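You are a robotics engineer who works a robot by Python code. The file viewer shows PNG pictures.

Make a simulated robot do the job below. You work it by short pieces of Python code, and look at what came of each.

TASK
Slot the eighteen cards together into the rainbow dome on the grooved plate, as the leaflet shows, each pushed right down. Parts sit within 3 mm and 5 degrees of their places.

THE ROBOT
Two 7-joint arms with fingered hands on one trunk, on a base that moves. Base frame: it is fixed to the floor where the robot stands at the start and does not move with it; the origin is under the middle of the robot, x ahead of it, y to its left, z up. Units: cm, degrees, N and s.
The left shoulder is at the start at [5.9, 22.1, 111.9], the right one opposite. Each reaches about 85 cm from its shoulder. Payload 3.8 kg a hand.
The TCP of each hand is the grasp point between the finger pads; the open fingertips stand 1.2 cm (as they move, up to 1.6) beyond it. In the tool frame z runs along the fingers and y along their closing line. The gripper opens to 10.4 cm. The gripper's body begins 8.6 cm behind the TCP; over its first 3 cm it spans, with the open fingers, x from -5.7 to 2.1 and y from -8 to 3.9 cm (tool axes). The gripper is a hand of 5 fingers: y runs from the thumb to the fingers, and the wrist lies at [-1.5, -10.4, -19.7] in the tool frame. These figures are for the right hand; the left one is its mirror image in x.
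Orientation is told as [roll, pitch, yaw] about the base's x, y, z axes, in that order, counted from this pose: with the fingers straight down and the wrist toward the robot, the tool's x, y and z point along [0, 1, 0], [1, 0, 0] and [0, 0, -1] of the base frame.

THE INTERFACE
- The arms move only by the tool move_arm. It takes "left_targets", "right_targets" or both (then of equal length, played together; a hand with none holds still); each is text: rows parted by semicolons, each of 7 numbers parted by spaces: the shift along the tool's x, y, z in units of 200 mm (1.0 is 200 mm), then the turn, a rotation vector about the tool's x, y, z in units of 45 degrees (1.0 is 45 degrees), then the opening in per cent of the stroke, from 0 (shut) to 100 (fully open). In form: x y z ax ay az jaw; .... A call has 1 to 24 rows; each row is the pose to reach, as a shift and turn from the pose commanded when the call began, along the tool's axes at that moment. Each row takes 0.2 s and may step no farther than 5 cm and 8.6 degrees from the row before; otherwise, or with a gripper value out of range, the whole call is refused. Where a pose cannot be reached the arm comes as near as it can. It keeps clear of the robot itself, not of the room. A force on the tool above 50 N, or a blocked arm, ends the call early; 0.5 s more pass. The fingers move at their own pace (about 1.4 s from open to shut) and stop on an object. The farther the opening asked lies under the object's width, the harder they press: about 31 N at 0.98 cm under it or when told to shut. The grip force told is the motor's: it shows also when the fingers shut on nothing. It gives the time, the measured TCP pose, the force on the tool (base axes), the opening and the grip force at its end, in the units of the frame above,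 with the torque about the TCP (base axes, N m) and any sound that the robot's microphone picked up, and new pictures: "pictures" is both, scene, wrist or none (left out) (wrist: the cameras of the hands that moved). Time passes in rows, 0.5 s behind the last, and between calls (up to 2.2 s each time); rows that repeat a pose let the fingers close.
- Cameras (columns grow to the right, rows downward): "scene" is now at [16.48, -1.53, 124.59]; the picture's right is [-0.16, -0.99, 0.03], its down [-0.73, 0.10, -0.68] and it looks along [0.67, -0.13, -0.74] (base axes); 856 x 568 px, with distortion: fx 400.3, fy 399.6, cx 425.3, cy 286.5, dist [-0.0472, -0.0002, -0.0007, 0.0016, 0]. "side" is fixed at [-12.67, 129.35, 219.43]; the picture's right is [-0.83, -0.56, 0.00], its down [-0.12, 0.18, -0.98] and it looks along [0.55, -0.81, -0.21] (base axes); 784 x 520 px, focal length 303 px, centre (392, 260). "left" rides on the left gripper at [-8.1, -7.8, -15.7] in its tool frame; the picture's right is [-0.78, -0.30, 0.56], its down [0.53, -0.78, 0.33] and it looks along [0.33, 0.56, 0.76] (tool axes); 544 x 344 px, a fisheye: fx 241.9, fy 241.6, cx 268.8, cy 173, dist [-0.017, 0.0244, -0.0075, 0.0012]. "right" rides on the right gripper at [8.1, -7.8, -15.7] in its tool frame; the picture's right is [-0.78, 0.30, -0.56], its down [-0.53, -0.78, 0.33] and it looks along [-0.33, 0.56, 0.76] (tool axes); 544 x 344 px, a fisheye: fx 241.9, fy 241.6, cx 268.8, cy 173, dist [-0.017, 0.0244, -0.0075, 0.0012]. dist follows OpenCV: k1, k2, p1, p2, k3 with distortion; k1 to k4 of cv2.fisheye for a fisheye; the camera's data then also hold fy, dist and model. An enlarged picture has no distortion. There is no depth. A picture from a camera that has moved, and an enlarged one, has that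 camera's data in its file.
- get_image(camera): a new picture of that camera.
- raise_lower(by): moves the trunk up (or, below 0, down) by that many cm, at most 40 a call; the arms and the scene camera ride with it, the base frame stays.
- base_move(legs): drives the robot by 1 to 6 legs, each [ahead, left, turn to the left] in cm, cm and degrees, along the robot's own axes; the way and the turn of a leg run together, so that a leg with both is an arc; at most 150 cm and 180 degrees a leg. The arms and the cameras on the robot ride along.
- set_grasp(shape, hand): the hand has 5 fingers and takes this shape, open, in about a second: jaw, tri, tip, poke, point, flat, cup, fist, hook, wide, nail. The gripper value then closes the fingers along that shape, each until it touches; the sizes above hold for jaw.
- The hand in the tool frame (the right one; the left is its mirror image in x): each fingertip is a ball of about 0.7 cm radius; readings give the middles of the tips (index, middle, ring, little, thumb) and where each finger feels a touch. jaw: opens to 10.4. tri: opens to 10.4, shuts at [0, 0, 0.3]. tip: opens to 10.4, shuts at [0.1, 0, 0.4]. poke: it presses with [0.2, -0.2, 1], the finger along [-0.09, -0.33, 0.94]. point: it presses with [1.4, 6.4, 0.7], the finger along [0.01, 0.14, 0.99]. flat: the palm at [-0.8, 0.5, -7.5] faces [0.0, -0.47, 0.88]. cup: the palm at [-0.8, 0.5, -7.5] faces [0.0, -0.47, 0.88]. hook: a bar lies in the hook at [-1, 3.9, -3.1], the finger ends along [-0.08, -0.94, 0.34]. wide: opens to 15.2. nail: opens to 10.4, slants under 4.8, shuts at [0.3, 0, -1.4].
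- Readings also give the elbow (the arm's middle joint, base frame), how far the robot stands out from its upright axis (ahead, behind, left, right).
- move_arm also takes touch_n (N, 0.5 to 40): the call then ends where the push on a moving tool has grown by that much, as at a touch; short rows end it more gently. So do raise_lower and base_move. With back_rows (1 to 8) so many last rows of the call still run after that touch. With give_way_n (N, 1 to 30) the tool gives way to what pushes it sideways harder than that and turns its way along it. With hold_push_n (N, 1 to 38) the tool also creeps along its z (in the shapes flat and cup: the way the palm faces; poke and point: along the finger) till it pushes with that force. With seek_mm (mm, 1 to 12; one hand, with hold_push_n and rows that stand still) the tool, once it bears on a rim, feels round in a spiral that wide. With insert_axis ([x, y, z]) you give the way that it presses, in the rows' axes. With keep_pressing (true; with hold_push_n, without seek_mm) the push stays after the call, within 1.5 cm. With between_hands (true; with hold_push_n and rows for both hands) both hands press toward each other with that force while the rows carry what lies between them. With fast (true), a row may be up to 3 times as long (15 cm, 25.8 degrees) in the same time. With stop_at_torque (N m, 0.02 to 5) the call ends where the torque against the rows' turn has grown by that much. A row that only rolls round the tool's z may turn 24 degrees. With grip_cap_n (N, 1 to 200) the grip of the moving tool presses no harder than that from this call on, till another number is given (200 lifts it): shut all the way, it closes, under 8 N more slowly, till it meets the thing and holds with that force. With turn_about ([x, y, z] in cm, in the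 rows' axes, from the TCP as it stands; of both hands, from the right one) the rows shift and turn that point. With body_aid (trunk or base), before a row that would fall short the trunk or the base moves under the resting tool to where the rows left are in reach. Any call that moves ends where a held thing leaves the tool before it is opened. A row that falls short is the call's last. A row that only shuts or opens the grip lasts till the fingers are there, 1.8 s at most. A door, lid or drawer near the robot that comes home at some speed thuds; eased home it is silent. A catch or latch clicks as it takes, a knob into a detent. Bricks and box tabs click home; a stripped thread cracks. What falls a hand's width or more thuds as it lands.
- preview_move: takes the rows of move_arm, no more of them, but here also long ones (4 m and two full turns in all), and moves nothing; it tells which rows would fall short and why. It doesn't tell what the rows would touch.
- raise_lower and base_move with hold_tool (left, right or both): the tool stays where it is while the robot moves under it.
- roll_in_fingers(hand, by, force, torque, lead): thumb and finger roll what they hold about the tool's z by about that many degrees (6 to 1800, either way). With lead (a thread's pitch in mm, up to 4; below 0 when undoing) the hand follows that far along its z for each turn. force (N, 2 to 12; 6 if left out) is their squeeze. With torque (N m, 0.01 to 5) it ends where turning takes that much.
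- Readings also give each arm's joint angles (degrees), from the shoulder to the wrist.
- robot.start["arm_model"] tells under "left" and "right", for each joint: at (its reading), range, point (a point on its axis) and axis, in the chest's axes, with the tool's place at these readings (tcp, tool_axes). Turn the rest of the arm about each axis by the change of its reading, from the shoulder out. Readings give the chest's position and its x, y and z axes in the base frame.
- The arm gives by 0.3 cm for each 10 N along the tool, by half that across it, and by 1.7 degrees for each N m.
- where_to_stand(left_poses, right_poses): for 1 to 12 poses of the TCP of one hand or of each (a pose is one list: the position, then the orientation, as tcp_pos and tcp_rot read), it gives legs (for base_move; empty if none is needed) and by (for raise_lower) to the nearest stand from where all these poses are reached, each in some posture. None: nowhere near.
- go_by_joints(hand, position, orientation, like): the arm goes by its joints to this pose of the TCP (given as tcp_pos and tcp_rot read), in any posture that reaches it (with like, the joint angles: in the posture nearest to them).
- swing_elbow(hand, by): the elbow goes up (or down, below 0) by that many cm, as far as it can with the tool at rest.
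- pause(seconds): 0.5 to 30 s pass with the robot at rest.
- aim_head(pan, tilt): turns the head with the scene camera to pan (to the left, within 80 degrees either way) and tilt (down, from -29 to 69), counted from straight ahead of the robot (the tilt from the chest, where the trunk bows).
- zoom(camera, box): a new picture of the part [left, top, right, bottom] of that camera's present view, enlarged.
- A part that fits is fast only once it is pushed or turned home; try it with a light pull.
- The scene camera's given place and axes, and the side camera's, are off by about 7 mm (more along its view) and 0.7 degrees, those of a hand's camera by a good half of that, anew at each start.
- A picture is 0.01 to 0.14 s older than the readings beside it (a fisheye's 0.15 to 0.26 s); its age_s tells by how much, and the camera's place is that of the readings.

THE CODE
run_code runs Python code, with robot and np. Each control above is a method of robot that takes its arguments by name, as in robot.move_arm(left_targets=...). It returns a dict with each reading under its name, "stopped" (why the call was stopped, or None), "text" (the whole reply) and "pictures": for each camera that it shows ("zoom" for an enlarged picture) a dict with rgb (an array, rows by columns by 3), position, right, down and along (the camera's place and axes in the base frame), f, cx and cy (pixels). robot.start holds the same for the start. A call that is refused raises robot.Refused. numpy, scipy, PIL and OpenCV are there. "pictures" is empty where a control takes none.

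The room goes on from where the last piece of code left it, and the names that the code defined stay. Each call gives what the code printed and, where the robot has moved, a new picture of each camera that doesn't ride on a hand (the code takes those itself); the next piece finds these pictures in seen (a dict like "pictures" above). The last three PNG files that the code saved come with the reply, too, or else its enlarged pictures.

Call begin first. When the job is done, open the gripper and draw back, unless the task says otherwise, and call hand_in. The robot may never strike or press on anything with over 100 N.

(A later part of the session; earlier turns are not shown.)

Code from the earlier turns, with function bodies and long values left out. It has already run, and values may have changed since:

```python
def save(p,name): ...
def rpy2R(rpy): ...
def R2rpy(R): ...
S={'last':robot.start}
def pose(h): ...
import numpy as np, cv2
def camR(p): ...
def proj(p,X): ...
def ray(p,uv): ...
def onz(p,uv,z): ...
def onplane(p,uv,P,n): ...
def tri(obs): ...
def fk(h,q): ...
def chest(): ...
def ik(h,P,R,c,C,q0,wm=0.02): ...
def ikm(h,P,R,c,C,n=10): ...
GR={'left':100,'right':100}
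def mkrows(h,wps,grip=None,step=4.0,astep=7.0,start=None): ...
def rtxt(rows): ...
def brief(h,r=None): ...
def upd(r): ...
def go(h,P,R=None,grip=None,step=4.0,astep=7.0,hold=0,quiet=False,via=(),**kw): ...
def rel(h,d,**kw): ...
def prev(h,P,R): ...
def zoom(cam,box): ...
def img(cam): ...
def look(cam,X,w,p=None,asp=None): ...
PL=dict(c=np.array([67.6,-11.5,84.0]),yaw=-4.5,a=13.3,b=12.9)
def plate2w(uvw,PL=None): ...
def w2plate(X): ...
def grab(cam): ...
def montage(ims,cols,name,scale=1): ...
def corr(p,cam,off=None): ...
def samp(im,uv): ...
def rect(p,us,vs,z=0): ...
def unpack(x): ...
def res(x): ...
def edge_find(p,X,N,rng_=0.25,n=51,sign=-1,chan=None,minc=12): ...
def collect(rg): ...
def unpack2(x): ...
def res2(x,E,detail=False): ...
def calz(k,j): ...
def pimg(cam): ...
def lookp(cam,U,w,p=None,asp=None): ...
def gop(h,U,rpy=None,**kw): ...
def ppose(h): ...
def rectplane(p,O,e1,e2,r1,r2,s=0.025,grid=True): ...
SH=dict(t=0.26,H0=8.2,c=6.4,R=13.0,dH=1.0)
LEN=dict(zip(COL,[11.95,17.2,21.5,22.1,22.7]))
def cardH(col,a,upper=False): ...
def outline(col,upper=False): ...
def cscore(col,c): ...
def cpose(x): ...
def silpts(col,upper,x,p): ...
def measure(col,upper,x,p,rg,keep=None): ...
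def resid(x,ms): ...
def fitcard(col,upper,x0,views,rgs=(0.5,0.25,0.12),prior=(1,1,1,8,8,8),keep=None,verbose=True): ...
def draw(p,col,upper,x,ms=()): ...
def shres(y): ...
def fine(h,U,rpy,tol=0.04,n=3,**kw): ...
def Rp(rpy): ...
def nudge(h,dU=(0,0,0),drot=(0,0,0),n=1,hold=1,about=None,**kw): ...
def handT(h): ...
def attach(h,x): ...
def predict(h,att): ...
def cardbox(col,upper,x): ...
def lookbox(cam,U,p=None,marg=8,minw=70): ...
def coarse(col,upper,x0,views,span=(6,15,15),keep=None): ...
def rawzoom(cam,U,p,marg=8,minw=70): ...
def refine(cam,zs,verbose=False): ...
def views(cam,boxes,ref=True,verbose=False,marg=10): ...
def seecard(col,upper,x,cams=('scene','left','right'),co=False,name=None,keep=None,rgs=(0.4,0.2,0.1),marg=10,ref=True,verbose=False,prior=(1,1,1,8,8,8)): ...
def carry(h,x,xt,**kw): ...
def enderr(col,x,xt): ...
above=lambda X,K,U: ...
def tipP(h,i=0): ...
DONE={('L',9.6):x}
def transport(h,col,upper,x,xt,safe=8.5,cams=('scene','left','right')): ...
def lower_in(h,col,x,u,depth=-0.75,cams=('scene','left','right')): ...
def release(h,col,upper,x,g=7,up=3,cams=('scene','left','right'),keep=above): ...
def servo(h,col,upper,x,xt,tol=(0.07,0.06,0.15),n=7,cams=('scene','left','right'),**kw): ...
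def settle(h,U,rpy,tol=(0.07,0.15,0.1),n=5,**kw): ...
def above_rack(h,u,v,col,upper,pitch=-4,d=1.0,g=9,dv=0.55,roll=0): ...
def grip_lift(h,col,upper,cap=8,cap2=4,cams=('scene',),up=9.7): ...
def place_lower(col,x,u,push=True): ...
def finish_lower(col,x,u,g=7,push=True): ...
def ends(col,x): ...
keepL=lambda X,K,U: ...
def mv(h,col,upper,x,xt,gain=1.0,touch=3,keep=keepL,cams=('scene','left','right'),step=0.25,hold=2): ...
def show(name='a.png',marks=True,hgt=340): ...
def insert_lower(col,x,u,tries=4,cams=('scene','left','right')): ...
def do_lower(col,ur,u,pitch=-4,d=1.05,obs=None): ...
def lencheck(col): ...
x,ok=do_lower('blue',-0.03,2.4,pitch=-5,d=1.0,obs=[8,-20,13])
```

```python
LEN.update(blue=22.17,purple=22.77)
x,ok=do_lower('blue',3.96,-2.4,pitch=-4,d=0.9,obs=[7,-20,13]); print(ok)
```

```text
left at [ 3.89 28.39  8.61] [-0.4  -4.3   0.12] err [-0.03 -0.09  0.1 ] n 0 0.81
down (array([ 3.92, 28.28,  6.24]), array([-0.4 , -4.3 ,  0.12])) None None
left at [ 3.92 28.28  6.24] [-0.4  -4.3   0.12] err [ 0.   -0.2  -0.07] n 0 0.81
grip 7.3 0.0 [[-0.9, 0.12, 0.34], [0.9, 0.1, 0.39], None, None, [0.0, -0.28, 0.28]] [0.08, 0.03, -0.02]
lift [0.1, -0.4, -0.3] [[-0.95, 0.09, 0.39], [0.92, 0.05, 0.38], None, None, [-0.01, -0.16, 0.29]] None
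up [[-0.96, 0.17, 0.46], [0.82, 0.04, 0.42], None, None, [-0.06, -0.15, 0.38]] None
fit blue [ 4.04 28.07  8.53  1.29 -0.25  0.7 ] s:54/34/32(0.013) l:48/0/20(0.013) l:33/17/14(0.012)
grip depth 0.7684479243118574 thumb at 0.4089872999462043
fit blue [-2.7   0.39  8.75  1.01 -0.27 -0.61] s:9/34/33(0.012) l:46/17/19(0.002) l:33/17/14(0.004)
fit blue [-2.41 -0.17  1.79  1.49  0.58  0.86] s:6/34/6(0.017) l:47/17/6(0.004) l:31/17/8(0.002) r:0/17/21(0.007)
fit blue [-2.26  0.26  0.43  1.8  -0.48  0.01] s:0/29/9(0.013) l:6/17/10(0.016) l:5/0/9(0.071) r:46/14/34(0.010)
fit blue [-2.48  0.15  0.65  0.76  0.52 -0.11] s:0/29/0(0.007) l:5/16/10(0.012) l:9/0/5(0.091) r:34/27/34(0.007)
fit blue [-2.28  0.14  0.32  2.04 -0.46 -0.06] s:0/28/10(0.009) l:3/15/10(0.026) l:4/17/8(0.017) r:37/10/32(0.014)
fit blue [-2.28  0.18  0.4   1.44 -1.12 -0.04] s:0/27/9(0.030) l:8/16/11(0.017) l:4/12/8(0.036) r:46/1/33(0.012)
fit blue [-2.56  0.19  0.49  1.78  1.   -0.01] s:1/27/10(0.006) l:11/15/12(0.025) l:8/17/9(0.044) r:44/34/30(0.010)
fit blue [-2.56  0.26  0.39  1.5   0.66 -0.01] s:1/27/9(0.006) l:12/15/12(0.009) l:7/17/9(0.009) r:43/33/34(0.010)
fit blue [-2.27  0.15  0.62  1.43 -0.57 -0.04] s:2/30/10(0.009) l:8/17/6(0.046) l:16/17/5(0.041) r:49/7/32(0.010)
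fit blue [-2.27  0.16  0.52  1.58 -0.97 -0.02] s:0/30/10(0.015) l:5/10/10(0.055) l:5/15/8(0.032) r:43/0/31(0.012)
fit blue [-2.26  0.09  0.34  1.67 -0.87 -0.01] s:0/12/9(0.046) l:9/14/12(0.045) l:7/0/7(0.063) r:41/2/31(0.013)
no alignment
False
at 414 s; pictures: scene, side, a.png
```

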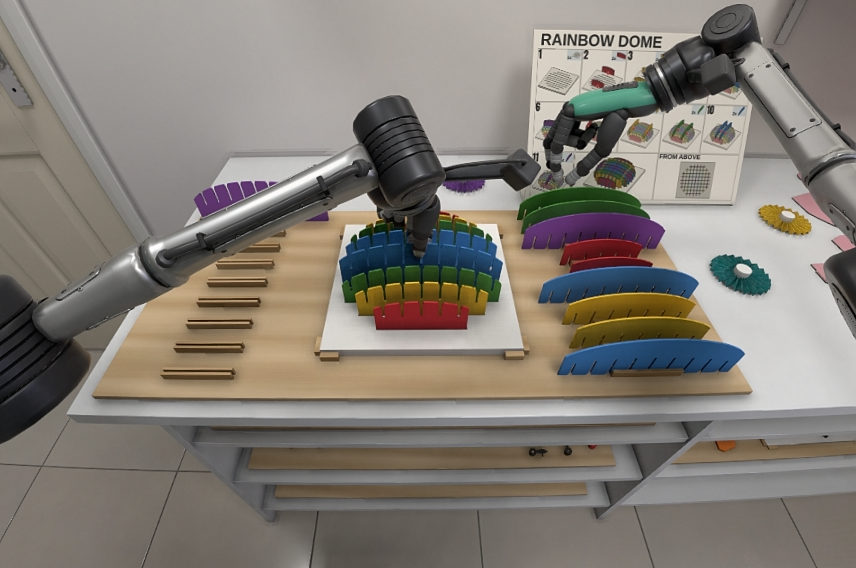

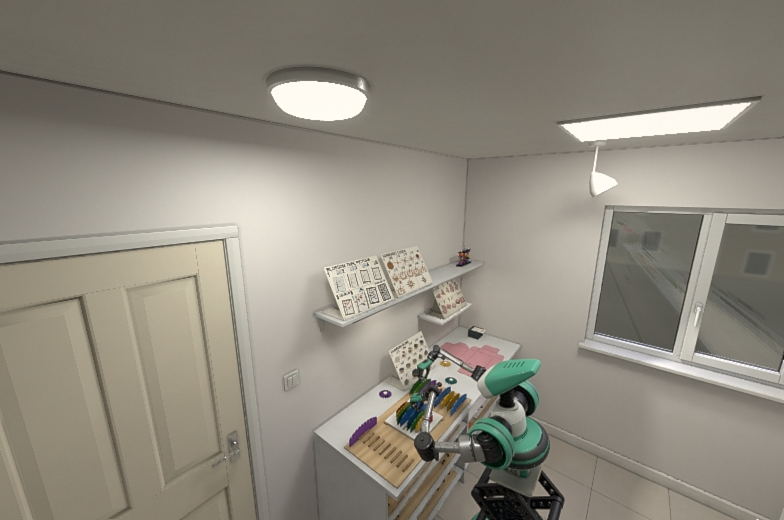

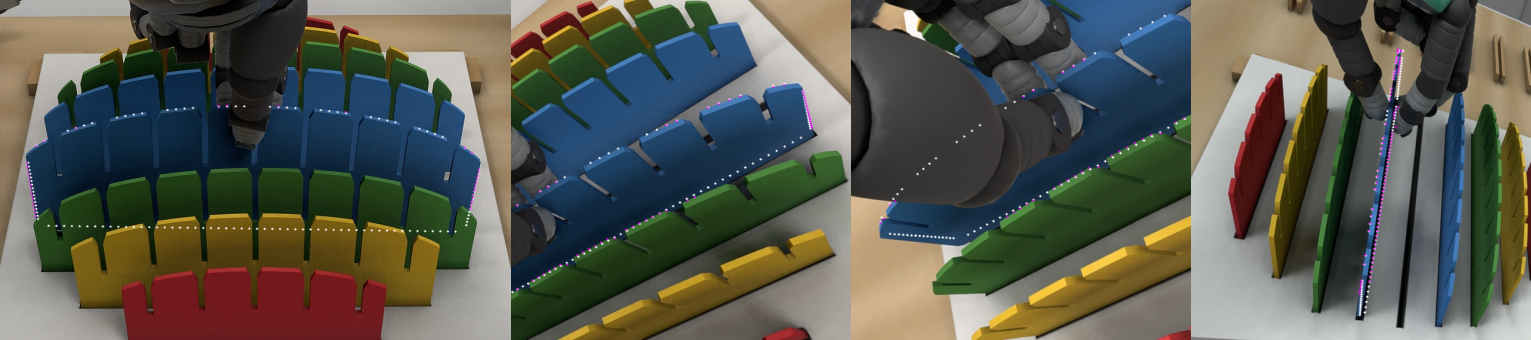

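```python
PLACED=[('red',False,9.6),('red',False,-9.6),('yellow',False,7.2),('yellow',False,-7.2),('green',False,4.8),('green',False,-4.8),('blue',False,2.4)]
S['skip']=None
def occluded(U,cam,marg=0.2):
    """U (n,3) plate-frame points; hidden (or nearly) by the placed cards?"""
    occ=np.zeros(len(U),bool); d=cam-U
    for col,up,c in PLACED:
        if S['skip']==(up,c): continue
        ax=1 if up else 0
        for off in(-0.2,0.2):
            with np.errstate(divide='ignore',invalid='ignore'): t=(c+off-U[:,ax])/d[:,ax]
            Q=U+d*t[:,None]; a=Q[:,1-ax]; L=LEN[col]/2
            occ|=(t>0)&(t<1)&(np.abs(a)<L+marg)&(Q[:,2]<cardH(col,np.clip(a,-L,L))-1.04+marg)&(Q[:,2]>-0.1)
    return occ
if 'measure0' not in globals(): measure0=measure
def measure(col,upper,x,p,rg,keep=None):
    cam=w2plate(p['position'])[0]; O,M=cpose(x)
    if abs((cam-O)@M[:,0])<1.2: return None
    X=silpts(col,upper,x,p)[0]; occ=occluded(O+X@M.T,cam); bad={tuple(q) for q in X[occ]}
    return measure0(col,upper,x,p,rg,lambda X_,K,U:(tuple(X_) not in bad) and (keep is None or keep(X_,K,U)))
gop('right',[2.0,-20,13],[10,-10,65],hold=3); print(w2plate(pimg('right')['position']))
x=seecard('blue',False,x,keep=keepL,rgs=(0.5,0.25,0.1),verbose=True); x=seecard('blue',False,x,keep=keepL,name='a.png')
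```

```text
right t 415.5 pos [67.62, -32.4, 95.65] rot [10.1, -9.9, 60.1] F [-0.01, 0.2, 0.06] M [0.02, 0.02, -0.02] gap 0.24 gf 0.1 stop: None
[[ -6.73 -27.44  28.46]]
scene refine [ 0.01 -0.01 -0.02 -0.02  0.03 -0.01] [(0, -1), (0, 1), (1, -1), (1, 1)] 109 0.007090482226534078
left refine [-0.03  0.01  0.01  0.   -0.02  0.01] [(0, 1), (1, -1)] 30 0.0031332058966162535
right refine [ 0.01 -0.01 -0.04  0.01  0.08  0.04] [(0, -1), (0, 1), (1, -1), (1, 1)] 89 0.006185235967066414
fit blue [-2.55  0.14  0.36  1.96  1.49  0.38] s:0/25/10(0.007) l:0/15/12(0.005) l:0/17/9(0.013) r:31/15/30(0.007)
fit blue [-2.57  0.14  0.37  1.92  1.51  0.39] s:0/25/10(0.006) l:0/15/12(0.006) l:0/17/9(0.012) r:35/15/29(0.006)
at 416 s; pictures: scene, side, a.png
```

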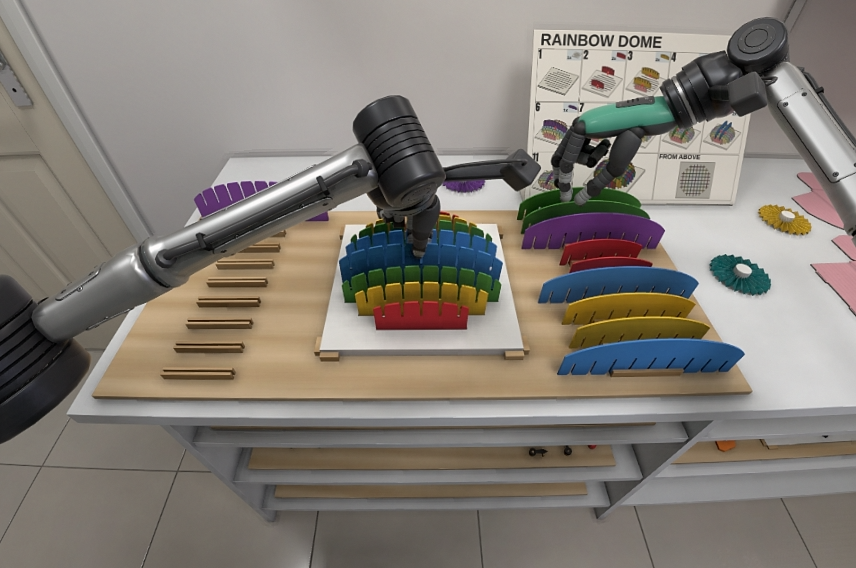

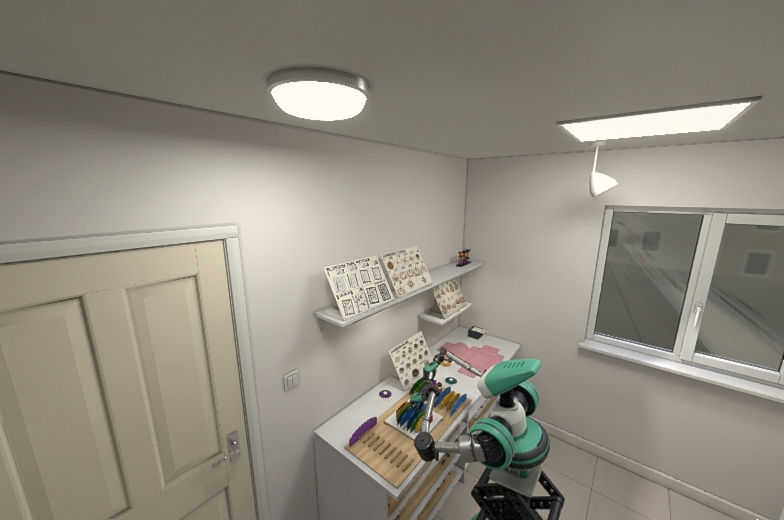

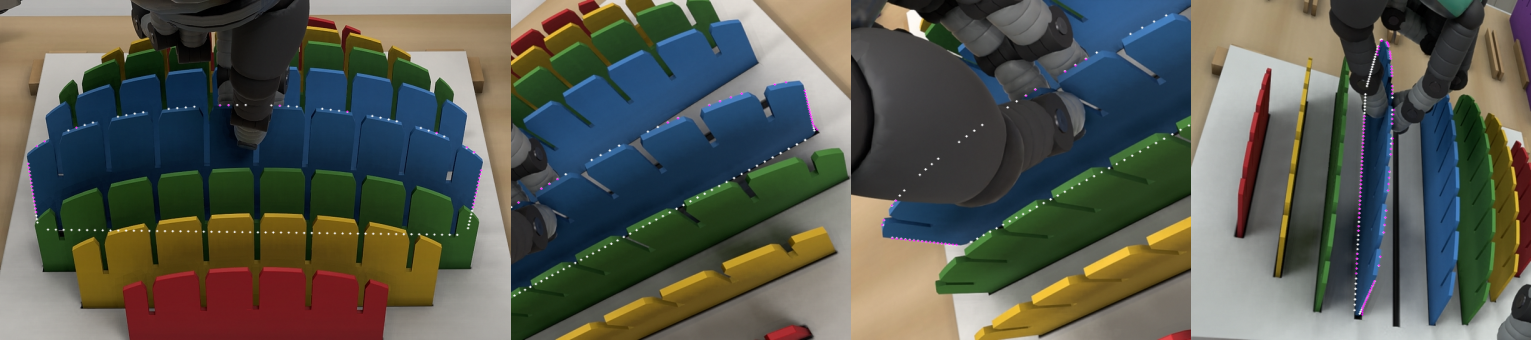

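```python
x,ok=insert_lower('blue',x,-2.4); print(ok)
if ok: x,ok=finish_lower('blue',x,-2.4,push=False,g=6); print(ok)
```

```text
fit blue [-2.57  0.24  0.48  1.65  1.11  0.16] s:0/20/9(0.034) l:4/17/11(0.020) l:0/0/9(0.027) r:45/14/34(0.010)
fit blue [-2.33  0.11  0.43  0.71 -0.92 -0.38] s:0/27/6(0.015) l:6/17/10(0.008) l:0/0/8(0.070) r:1/22/33(0.011)
fit blue [-2.32  0.11  0.47  1.94 -0.15  0.29] s:0/27/10(0.010) l:8/17/11(0.021) l:0/17/9(0.013) r:29/20/29(0.006)
fit blue [-2.56  0.24  0.48  2.42  0.95  0.16] s:0/21/5(0.032) l:0/15/10(0.006) l:0/0/9(0.039) r:39/12/32(0.010)
fit blue [-2.18  0.26  0.53  0.71 -0.73 -0.31] s:0/28/9(0.005) l:10/17/8(0.007) l:0/0/8(0.084) r:47/22/35(0.012)
fit blue [-2.59  0.13  0.54  1.64  0.33  0.18] s:0/26/8(0.013) l:5/16/10(0.007) l:0/0/7(0.015) r:41/14/33(0.007)
fit blue [-2.37  0.21  0.39  1.84 -0.02  0.11] s:0/26/9(0.008) l:2/17/11(0.007) l:0/17/9(0.011) r:9/18/32(0.010)
fit blue [-2.38  0.2  -0.23  1.82  0.4   0.03] s:0/22/8(0.007) l:0/16/12(0.008) l:0/15/9(0.009) r:0/21/34(0.005)
 corner [  0.03 -10.88  -0.58   0.02  11.28   0.12]
fit blue [-2.38 -0.03 -0.25  1.55 -0.56 -0.09] s:0/21/8(0.005) l:0/16/14(0.002) l:0/14/9(0.005) r:0/21/33(0.006)
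fit blue [-2.43  0.01 -0.66  2.39  0.05  0.18] s:0/18/5(0.015) l:0/14/14(0.010) l:0/12/9(0.018) r:0/12/31(0.008)
 level [  0.   -11.07  -1.12  -0.07  11.08  -0.19]
True
open 0.39 None [0.18, 0.04, 0.04]
back [-0.2, 0.2, -0.6] None
fit blue [-2.55  0.04 -1.16  1.61  1.07  0.51] s:0/13/2(0.022) l:0/12/17(0.018) l:0/11/10(0.019) r:0/10/28(0.013)
[-0.05  0.05 -0.43 -0.24  0.04  0.19]
False
at 429 s; pictures: scene, side, a.png
```

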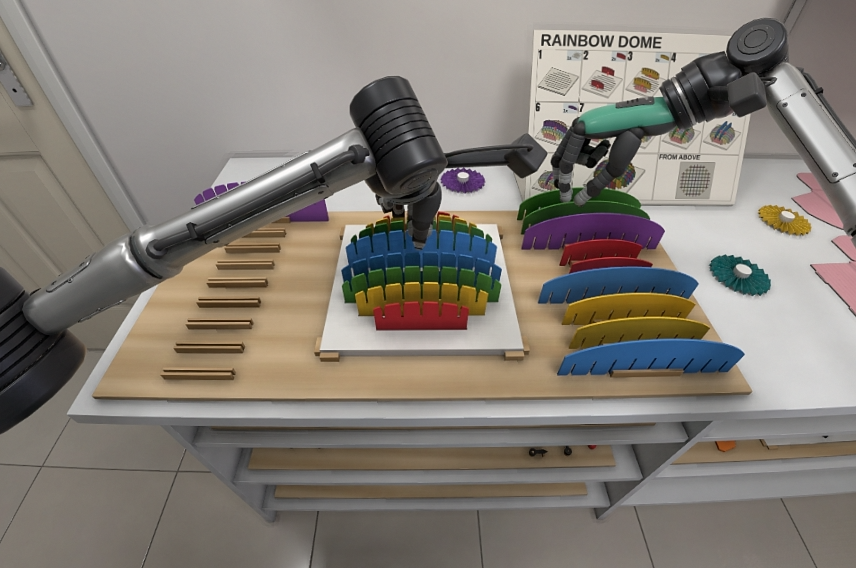

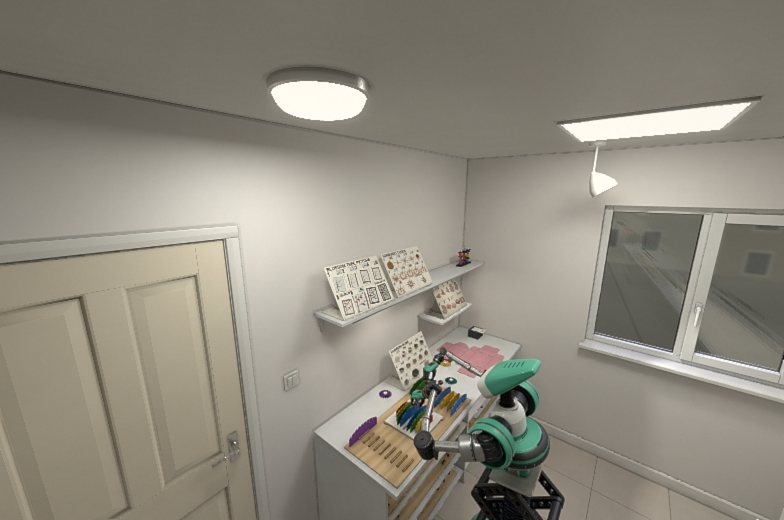

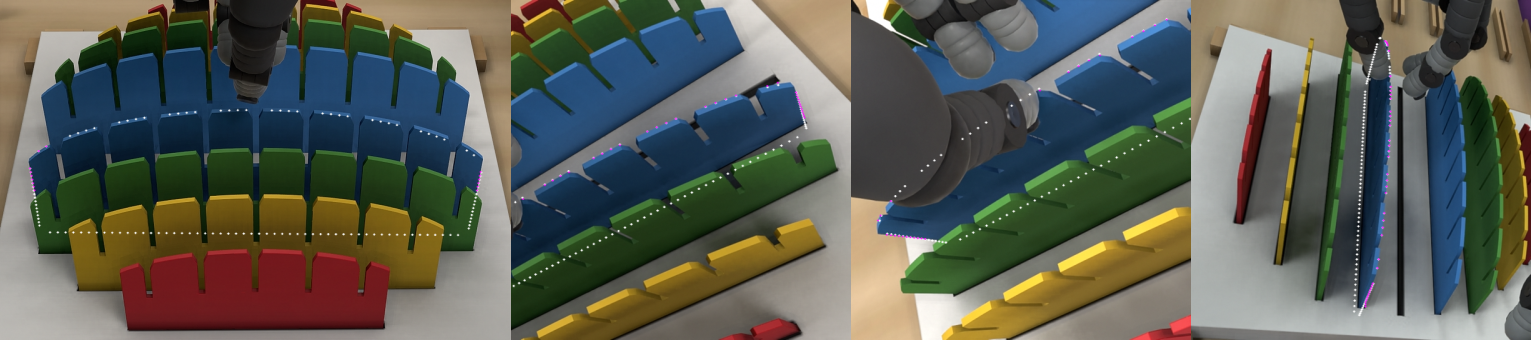

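```python
above_rack('left',15.96,27.94,'purple',False,pitch=-4,d=0.85)
def checkview(cam,col,upper,c,s=0.02,hr=(2,8.2)):
    x=np.array([0,c,0.02,0,0,90.]) if upper else np.array([c,0,-1.04,0,0,0.])
    v=views(cam,[cardbox(col,upper,x)])[0]; O,M=cpose(x); sg=np.sign((w2plate(v['position'])[0]-O)@M[:,0])
    O2=O+M[:,0]*sg*0.12; O2[2]=0
    im=rectplane(v,O2,M[:,1]*sg,[0,0,1],(-12,12),hr,s=s,grid=False)
    for a in np.arange(-LEN[col]/2,LEN[col]/2,0.2):
        cv2.circle(im,(int((a+12)/s*16),int((hr[1]-(cardH(col,a)-1.04))/s*16)),14,(255,255,255),-1,cv2.LINE_AA,4)
    return im
montage([checkview('scene','blue',False,-2.4),checkview('scene','blue',False,2.4)],1,'a.png')
x=seecard('blue',False,[-2.4,0,-1.04,0,0,0],cams=('scene','right'),keep=keepL,rgs=(0.25,0.12),prior=(.1,.1,1,2,1,.1))
```

```text
left at [15.94 28.45  8.64] [ 0.   -4.1   0.02] err [ 0.02 -0.04  0.03] n 1 0.59
fit blue [-2.38 -0.04 -1.05 -0.07 -0.04 -0.02] s:0/15/4(0.001) r:0/26/36(0.003)
at 437 s; pictures: scene, side, a.png
```

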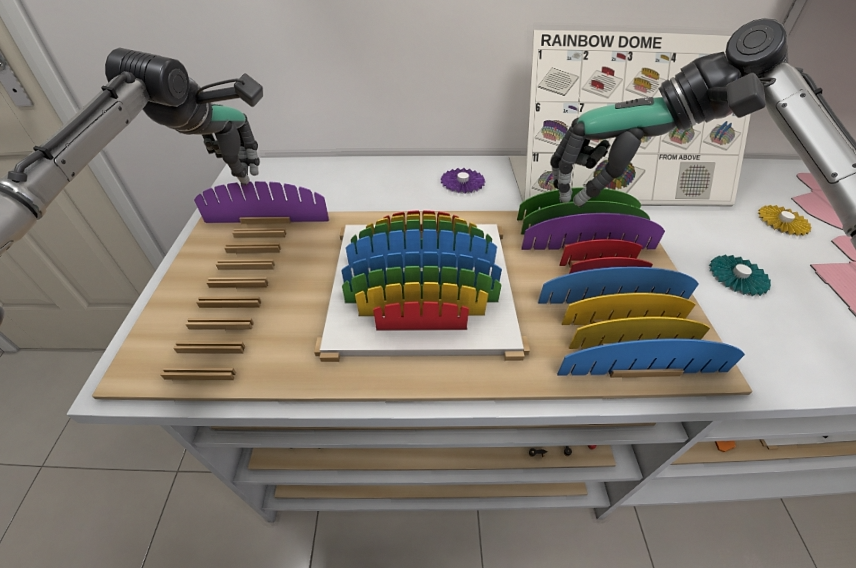

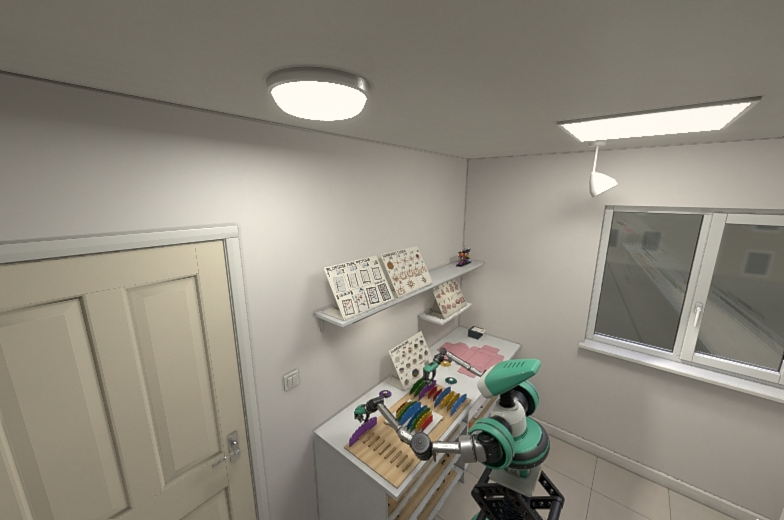

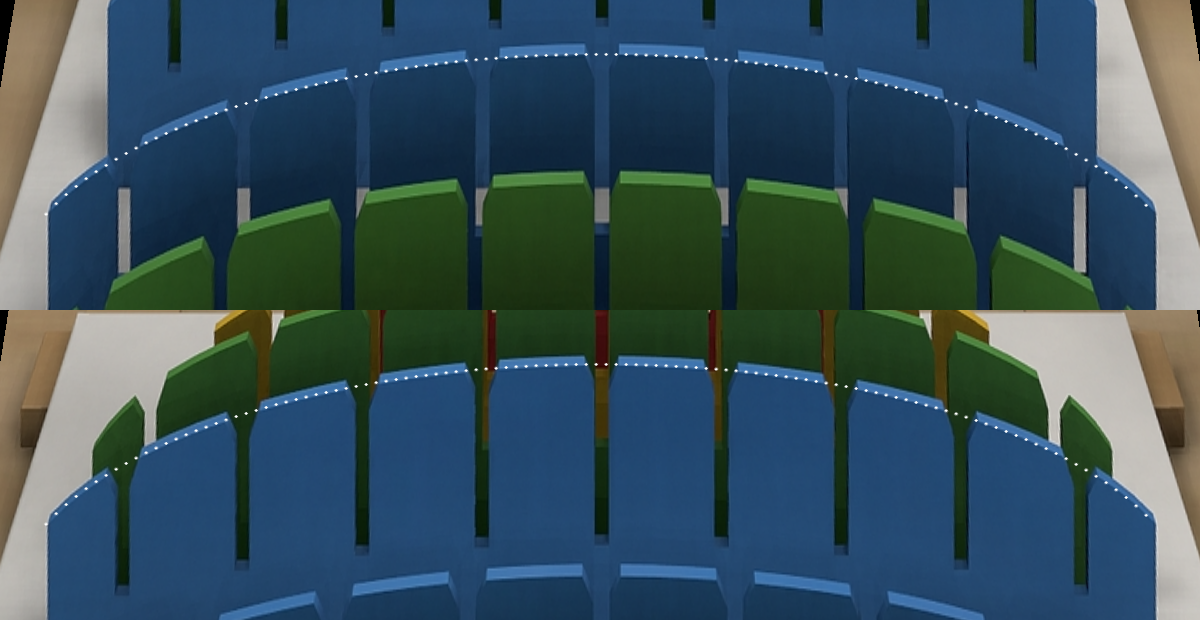

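```python
PLACED.append(('blue',False,-2.4)); DONE['L',-2.4]=x
GR['left']=13; nudge('left',hold=3); print(S['last']['left_finger_gap'])
x=grip_lift('left','purple',False,up=10.2)
if x is not None:
    gop('right',[4.5,-20,13],[10,-10,65],hold=1,quiet=True)
    x=transport('left','purple',False,x,[0,0.17,2,1.5,0,0])
```

```text
1.07
down (array([15.87, 28.27,  6.54]), array([ 0.  , -4.1 , -0.08])) None None
left at [15.87 28.27  6.54] [ 0.   -4.1  -0.08] err [-0.05 -0.22  0.08] n 0 1.07
grip 7.8 0.0 [[-0.92, 0.14, 0.34], [0.81, 0.09, 0.32], None, None, [-0.05, -0.13, 0.23]] [-0.09, -0.06, -0.01]
lift [0.5, -0.2, 0.3] [[-0.88, 0.12, 0.36], [0.84, 0.13, 0.21], None, None, [0.04, -0.23, 0.23]] None
up [[-0.86, -0.06, 0.37], [0.89, 0.18, 0.38], None, None, [-0.07, -0.2, 0.34]] None
fit purple [16.11 28.27  8.67  0.76 -0.74 -1.06] s:56/34/34(0.021) l:49/0/20(0.009) l:34/17/12(0.009)
grip depth 0.6483586537165111 thumb at 0.32897173733384555
fit purple [-0.13 -0.04  8.66  1.31  0.23 -0.02] s:55/34/27(0.016) l:48/0/20(0.012) l:33/17/9(0.013)
fit purple [-0.42 -0.12  2.16 -0.55  1.79 -1.41] s:0/32/35(0.006) l:16/17/21(0.025) l:14/17/12(0.003) r:36/15/35(0.009)
at 453 s; pictures: scene, side, a.png
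```

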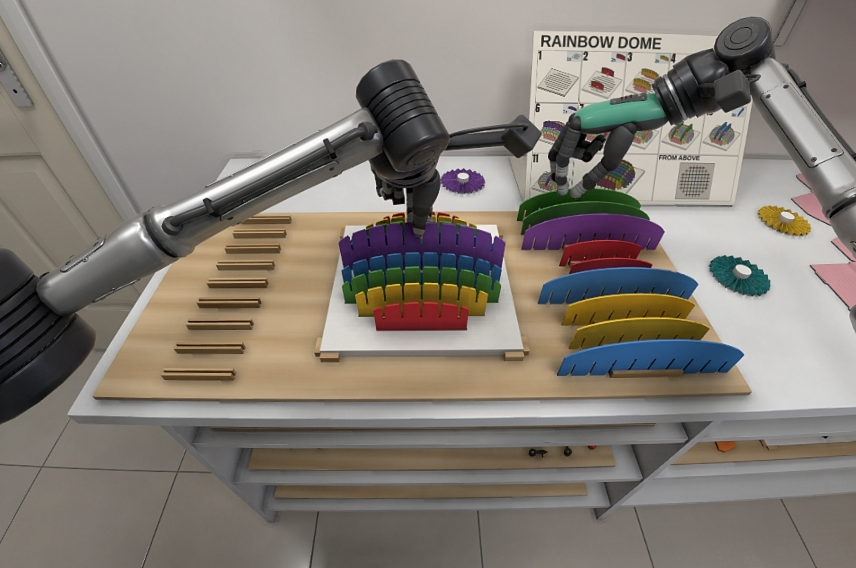

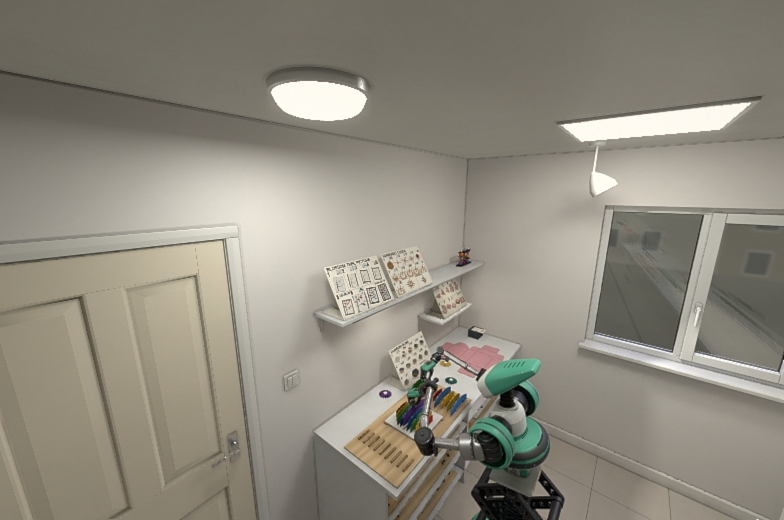

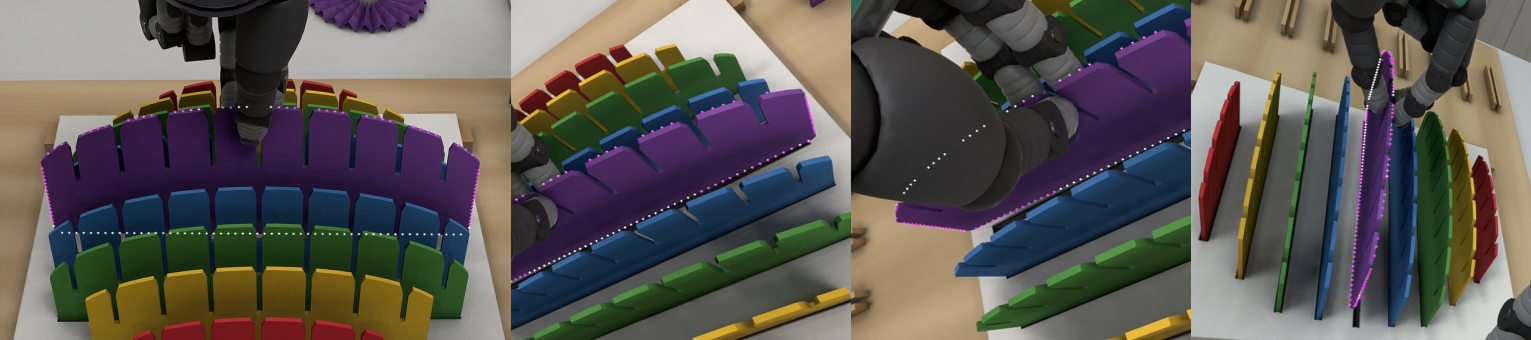

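```python
x,ok=insert_lower('purple',x,0.0,tries=5); print(ok)
if ok: x,ok=finish_lower('purple',x,0.0,push=False,g=6); print(ok)
```

```text
fit purple [-0.18  0.3   0.49  1.91  1.45  0.38] s:0/17/33(0.016) l:2/17/20(0.010) l:0/0/13(0.005) r:39/7/34(0.014)
fit purple [ 0.49  0.19  0.52  2.01 -3.76  2.83] s:0/24/32(0.012) l:19/17/20(0.016) l:0/6/14(0.056) r:42/20/36(0.010)
fit purple [ 0.07  0.1   0.42  2.13 -0.63  0.27] s:0/14/34(0.020) l:2/16/20(0.006) l:0/17/15(0.007) r:34/19/33(0.007)
fit purple [-0.11  0.18  0.5   1.33  1.15 -0.28] s:0/21/34(0.008) l:1/15/20(0.003) l:0/17/11(0.006) r:11/16/37(0.026)
fit purple [-0.04  0.17  0.54  1.24  0.19 -0.37] s:0/21/34(0.010) l:1/15/20(0.030) l:0/17/14(0.009) r:2/18/34(0.016)
fit purple [-0.03  0.27  0.48  1.74 -0.36 -0.43] s:0/21/33(0.006) l:0/17/19(0.013) l:0/17/14(0.007) r:7/18/36(0.017)
fit purple [0.04 0.19 0.46 1.21 0.06 0.13] s:0/21/34(0.005) l:10/17/20(0.003) l:0/17/14(0.005) r:32/19/34(0.010)
fit purple [ 0.02  0.22 -0.31  1.45 -0.67 -0.02] s:0/15/34(0.007) l:0/16/19(0.007) l:0/14/13(0.015) r:0/17/37(0.008)
 corner [  0.02 -11.17  -0.6    0.03  11.6   -0.02]
fit purple [ 0.03  0.16 -0.32  2.02 -0.94 -0.19] s:0/15/34(0.003) l:0/14/20(0.006) l:0/15/13(0.010) r:0/18/36(0.009)
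fit purple [ 0.03 -0.03 -0.3   1.94  0.45 -0.1 ] s:0/16/34(0.006) l:0/15/19(0.007) l:0/16/13(0.003) r:0/16/36(0.012)
fit purple [-0.03 -0.01 -0.65  2.16  0.88  0.13] s:0/12/34(0.004) l:0/14/19(0.016) l:0/14/14(0.009) r:0/13/33(0.010)
 level [ -0.01 -11.39  -1.08  -0.05  11.37  -0.22]
True
open 0.51 None [0.25, 0.46, 0.11]
back [-0.2, 0.0, -0.7] None
fit purple [-0.01 -0.02 -1.04  0.12  0.05  0.11] s:0/10/38(0.003) l:0/14/19(0.009) l:0/14/11(0.005) r:0/16/25(0.007)
[ 0.01 -0.02 -0.02 -0.03 -0.02  0.02]
True
at 468 s; pictures: scene, side, a.png
```

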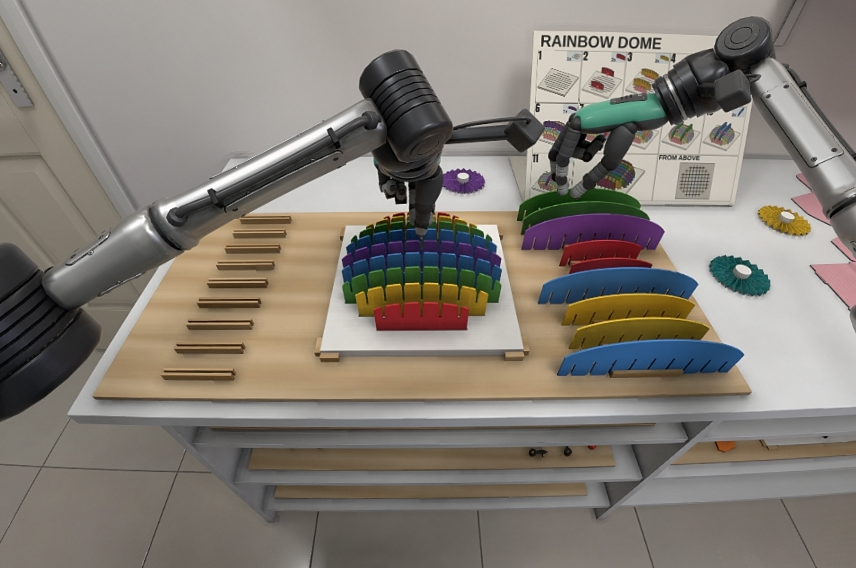

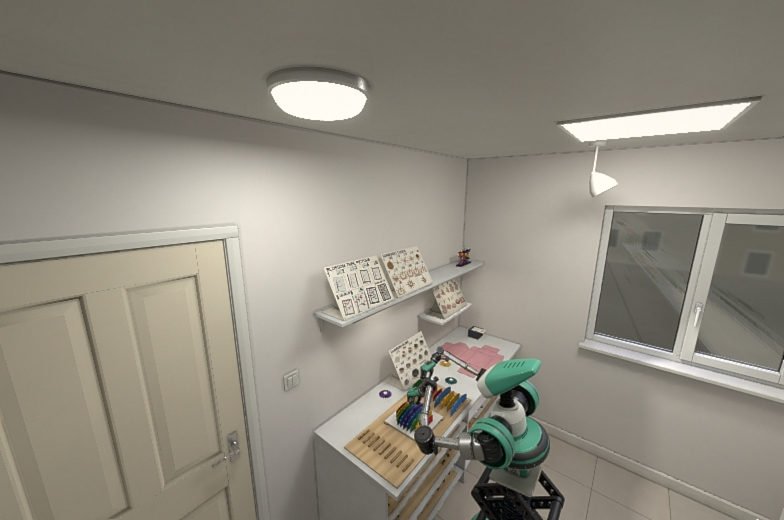

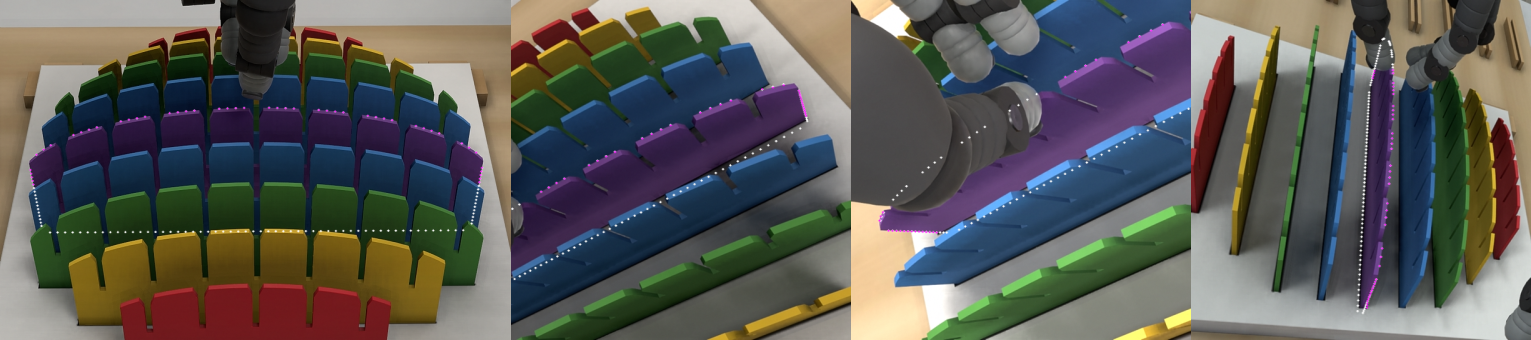

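```python
PLACED.append(('purple',False,0.0))
nudge('left',(0,0,4),n=2); gop('left',[4,24,13],[-10,-10,-60],hold=1,step=3); gop('left',[6,25,8],[-10,-10,-60],hold=2); print(w2plate(pimg('left')['position']),S['last']['left_joint angles'])
c,C=chest(); q0=[70,45,-50,100,60,-70,30]
for U,rpy in [([0,-28,3.3],[0,-4,0]),([4,-28,3.3],[0,-14,0]),([16,-28,5],[0,-4,0]),([16,-28,15],[0,-4,0]),([-12,-28,4],[0,-4,0]),([-16,-28,5],[0,-4,0]),([-16,-28,15],[0,-4,0]),([0,9.6,7],[0,-4,90]),([0,9.6,15],[0,-4,90]),([0,-9.6,7],[0,-4,90])]:
    q,e,m=ik('right',plate2w(U)[0],Rp(rpy),c,C,q0); print(U,q.round(0),round(e,2),round(m))
save(pimg('left'),'a.png')
```

```text
left t 471.5 pos [73.39, 11.3, 95.46] rot [-9.8, -10.0, -64.6] F [-1.4, -0.6, 0.9] M [-0.02, -0.01, 0.01] gap 0.51 gf 0.0 stop: None
left t 472.4 pos [75.32, 12.14, 90.56] rot [-9.9, -10.1, -65.0] F [0.59, 0.34, -0.7] M [-0.02, 0.0, 0.03] gap 0.51 gf 0.1 stop: None
[[-3.78 31.34 23.07]] [78.9, 32.6, -43.1, 41.7, 97.3, -82.6, -58.9]
[0, -28, 3.3] [ 67.  63. -62. 104.  48. -60.  44.] 0.0 40
[4, -28, 3.3] [ 58.  59. -53. 100.  36. -53.  46.] 0.0 44
[16, -28, 5] [ 81.  31. -58.  51.  52. -56.  17.] 0.0 49
[16, -28, 15] [ 93.  32. -64.  51.  60. -64.  17.] 0.0 49
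[-12, -28, 4] [ 47.  83. -48. 131.  46. -59.  57.] 0.0 13
[-16, -28, 5] [ 25.  95. -28. 139.  46. -55.  64.] 0.0 5
[-16, -28, 15] [ -3.  84.  25. 139.  64. -74.  49.] 0.0 5
[0, 9.6, 7] [ 86.   5. -68.  49.  97. -70. -53.] 0.0 28
[0, 9.6, 15] [ 94.   4. -68.  49. 101. -75. -49.] 0.0 27
[0, -9.6, 7] [ 81.  31. -62.  66. 104. -78. -62.] 0.0 37
at 472 s; pictures: scene, side, a.png
```

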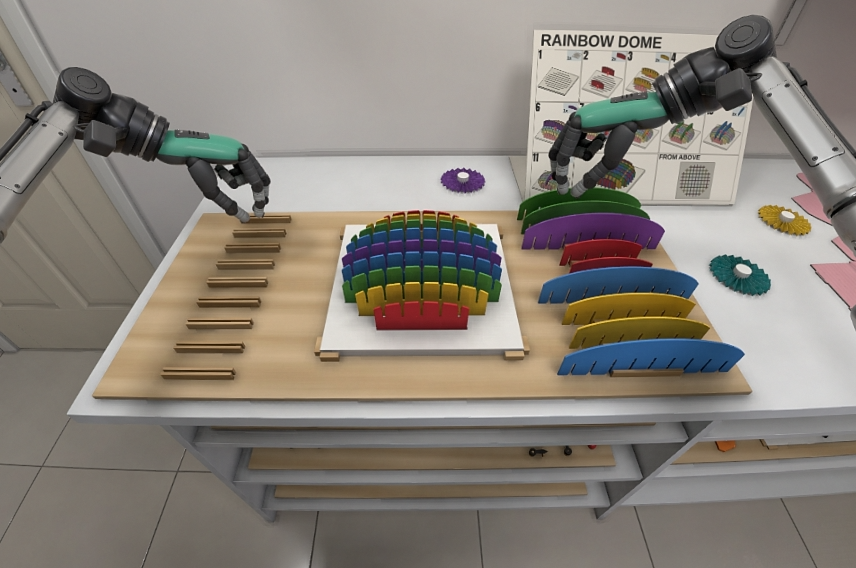

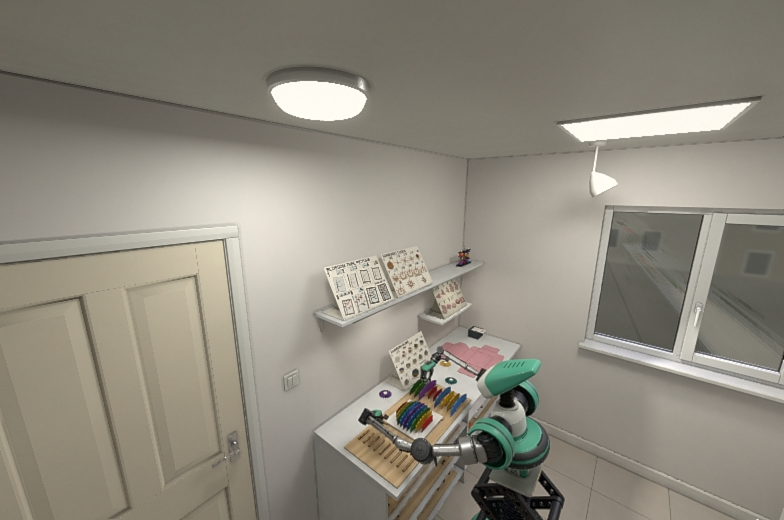

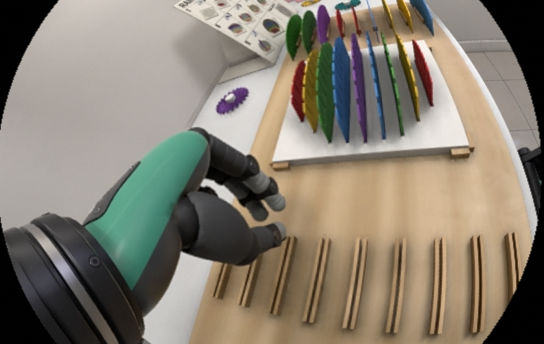

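```python
gop('left',[5,24,11],[-22,-26,-55],hold=3); pL=pimg('left'); print(w2plate(pL['position']),S['last']['left_joint angles'])
print(proj(pL,plate2w([[a*11,v,w] for a in(-1,1) for v in(-9,7) for w in(0,13)])).round().tolist())
save(pL,'b.png')
above_rack('right',0.0,-27.96,'red',True,pitch=-3,d=1.0,dv=0,g=10)
xr=seecard('red',True,[0,-27.96,-1.4,0,0,0],cams=('right','scene'),ref=False,prior=(1,1,1,.3,2,.5),rgs=(0.3,0.15),name='a.png')
print(S['last']['right_fingertips'])
```

```text
left t 473.7 pos [74.13, 11.19, 94.01] rot [-21.9, -26.0, -59.6] F [-0.25, -0.22, 0.54] M [0.01, -0.02, 0.03] gap 0.51 gf 0.1 stop: None
[[-4.97 34.69 23.73]] [74.8, 33.8, -35.6, 39.9, 111.7, -84.4, -58.8]
[[427.0, 134.0], [422.0, 68.0], [439.0, 188.0], [443.0, 100.0], [323.0, 141.0], [306.0, 83.0], [300.0, 189.0], [275.0, 118.0]]
right at [ -0.04 -27.83   5.51] [ 0.   -3.2   0.12] err [0.   0.13 0.05] n 1 0.9
fit red [  0.03 -28.05  -1.42  -0.03   0.17   0.04] r:2/13/15(0.003) s:0/1/7(0.035)
[[0.91, 1.23, 0.44], [-0.89, 1.19, 0.37], [-2.48, -0.8, -5.53], [-3.7, -0.8, -6.2], [-0.01, -1.37, 0.31]]
at 482 s; pictures: scene, side, b.png, a.png
```

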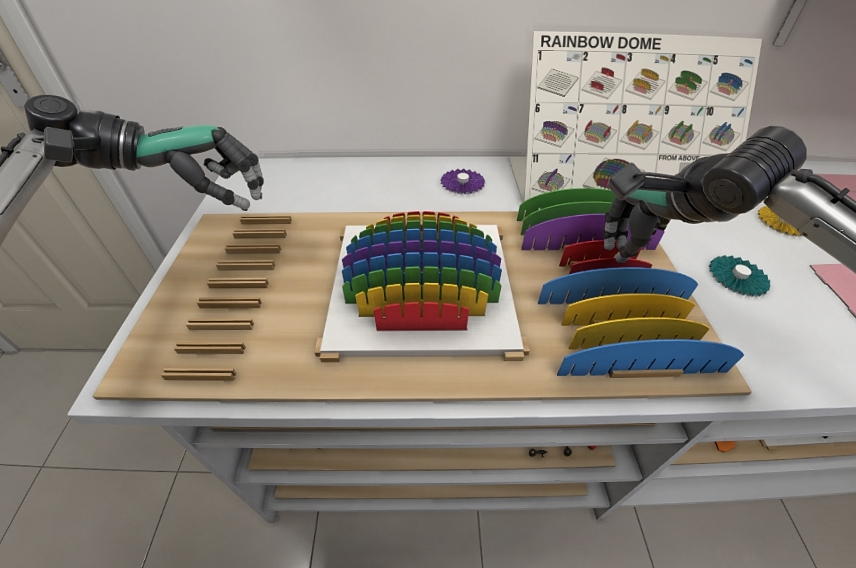

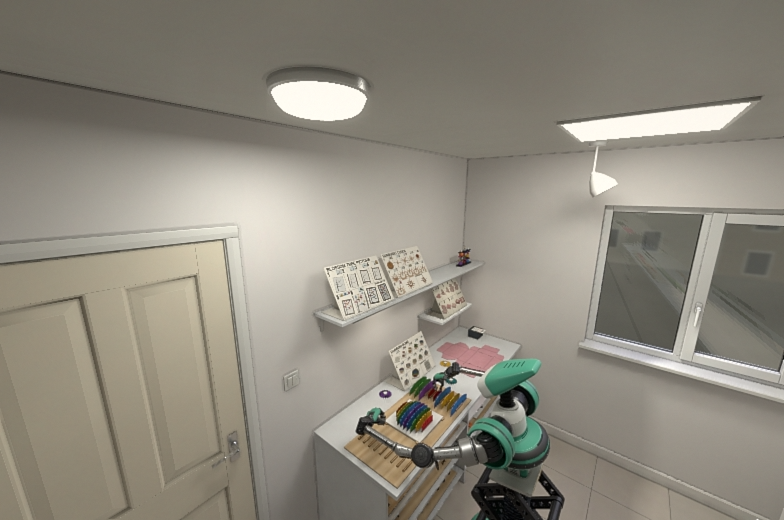

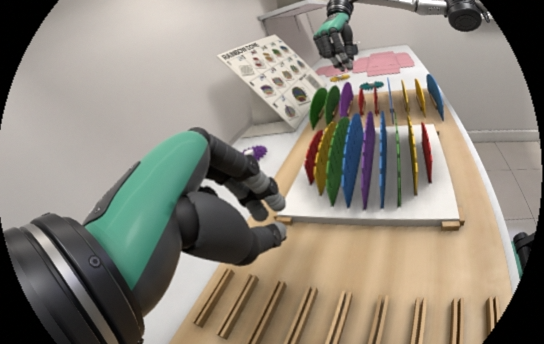

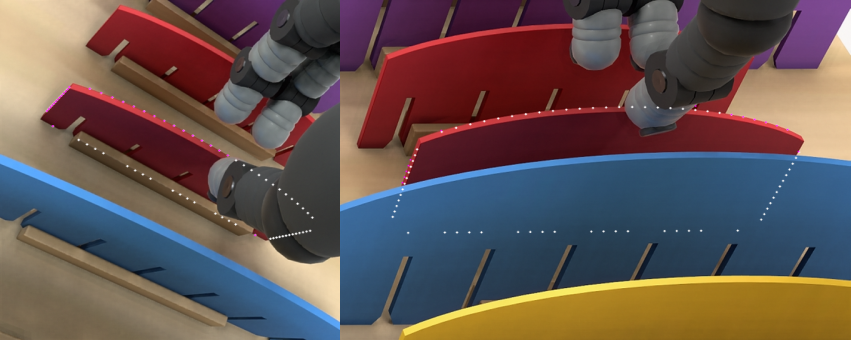

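```python
x=grip_lift('right','red',True,up=10.2)
def topat(v,u=0): return SH['H0']-SH['c']*(1-np.sqrt(1-(u*u+v*v)/SH['R']**2))-1.04
def transport_up(col,x,v):
    h='right'; att=attach(h,x)
    carry(h,x,[0,min(v,0)*0.5-6,9.3,0,0,60],hold=0,step=2.5,astep=5); upd(robot.pause(seconds=0.5)); x=predict(h,att)
    carry(h,x,[0,v,8.8,0,0,90],hold=3,step=2.0,astep=4); x=predict(h,att)
    return seecard(col,True,x,co=True,marg=16,name='a.png',verbose=True)
if x is not None:
    x=transport_up('red',x,9.6); print(ppose('right'),S['last']['right_joint angles'])
```

```text
down (array([  0.05, -28.08,   3.  ]), array([ 0.  , -3.2 ,  0.12])) None None
right at [ -0.04 -27.94   3.08] [ 0.   -3.2   0.12] err [-0.    0.02 -0.08] n 1 0.9
grip 7.7 0.0 [[0.95, 0.21, 0.43], [-0.9, 0.12, 0.38], None, None, [0.03, -0.13, 0.34]] [-0.07, 0.22, 0.22]
lift [-0.3, -0.5, 0.2] [[0.91, 0.21, 0.34], [-0.86, 0.09, 0.32], None, None, [-0.05, -0.18, 0.29]] None
up [[0.95, 0.14, 0.37], [-0.78, 0.08, 0.39], None, None, [0.04, -0.09, 0.31]] None
fit red [ -0.11 -27.91   8.81   1.42   0.62  -1.27] s:18/26/21(0.004) r:15/0/15(0.007)
grip depth 0.9857686888231729 thumb at 0.0119185834543544
scene refine [ 0.   -0.01 -0.02 -0.02  0.02 -0.01] [(0, -1), (0, 1), (1, -1), (1, 1)] 102 0.006298781676527199
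left refine [ 0.   -0.01  0.02  0.02 -0.06 -0.  ] [(0, -1), (0, 1), (1, 1)] 119 0.006773466295346253
right refine [-0.   -0.   -0.1  -0.01 -0.24  0.04] [(0, -1), (0, 1), (1, 1)] 56 0.0033865547486318093
fit red [-0.27  9.55  8.95  0.43 -0.29 90.14] s:17/13/28(0.006) l:17/21/20(0.009) r:17/13/16(0.013)
(array([-0.11,  9.61, 13.27]), array([-1.3 , -3.9 , 91.42])) [85.7, 1.2, -52.1, 50.8, 84.7, -80.4, -50.3]
at 495 s; pictures: scene, side, a.png
```

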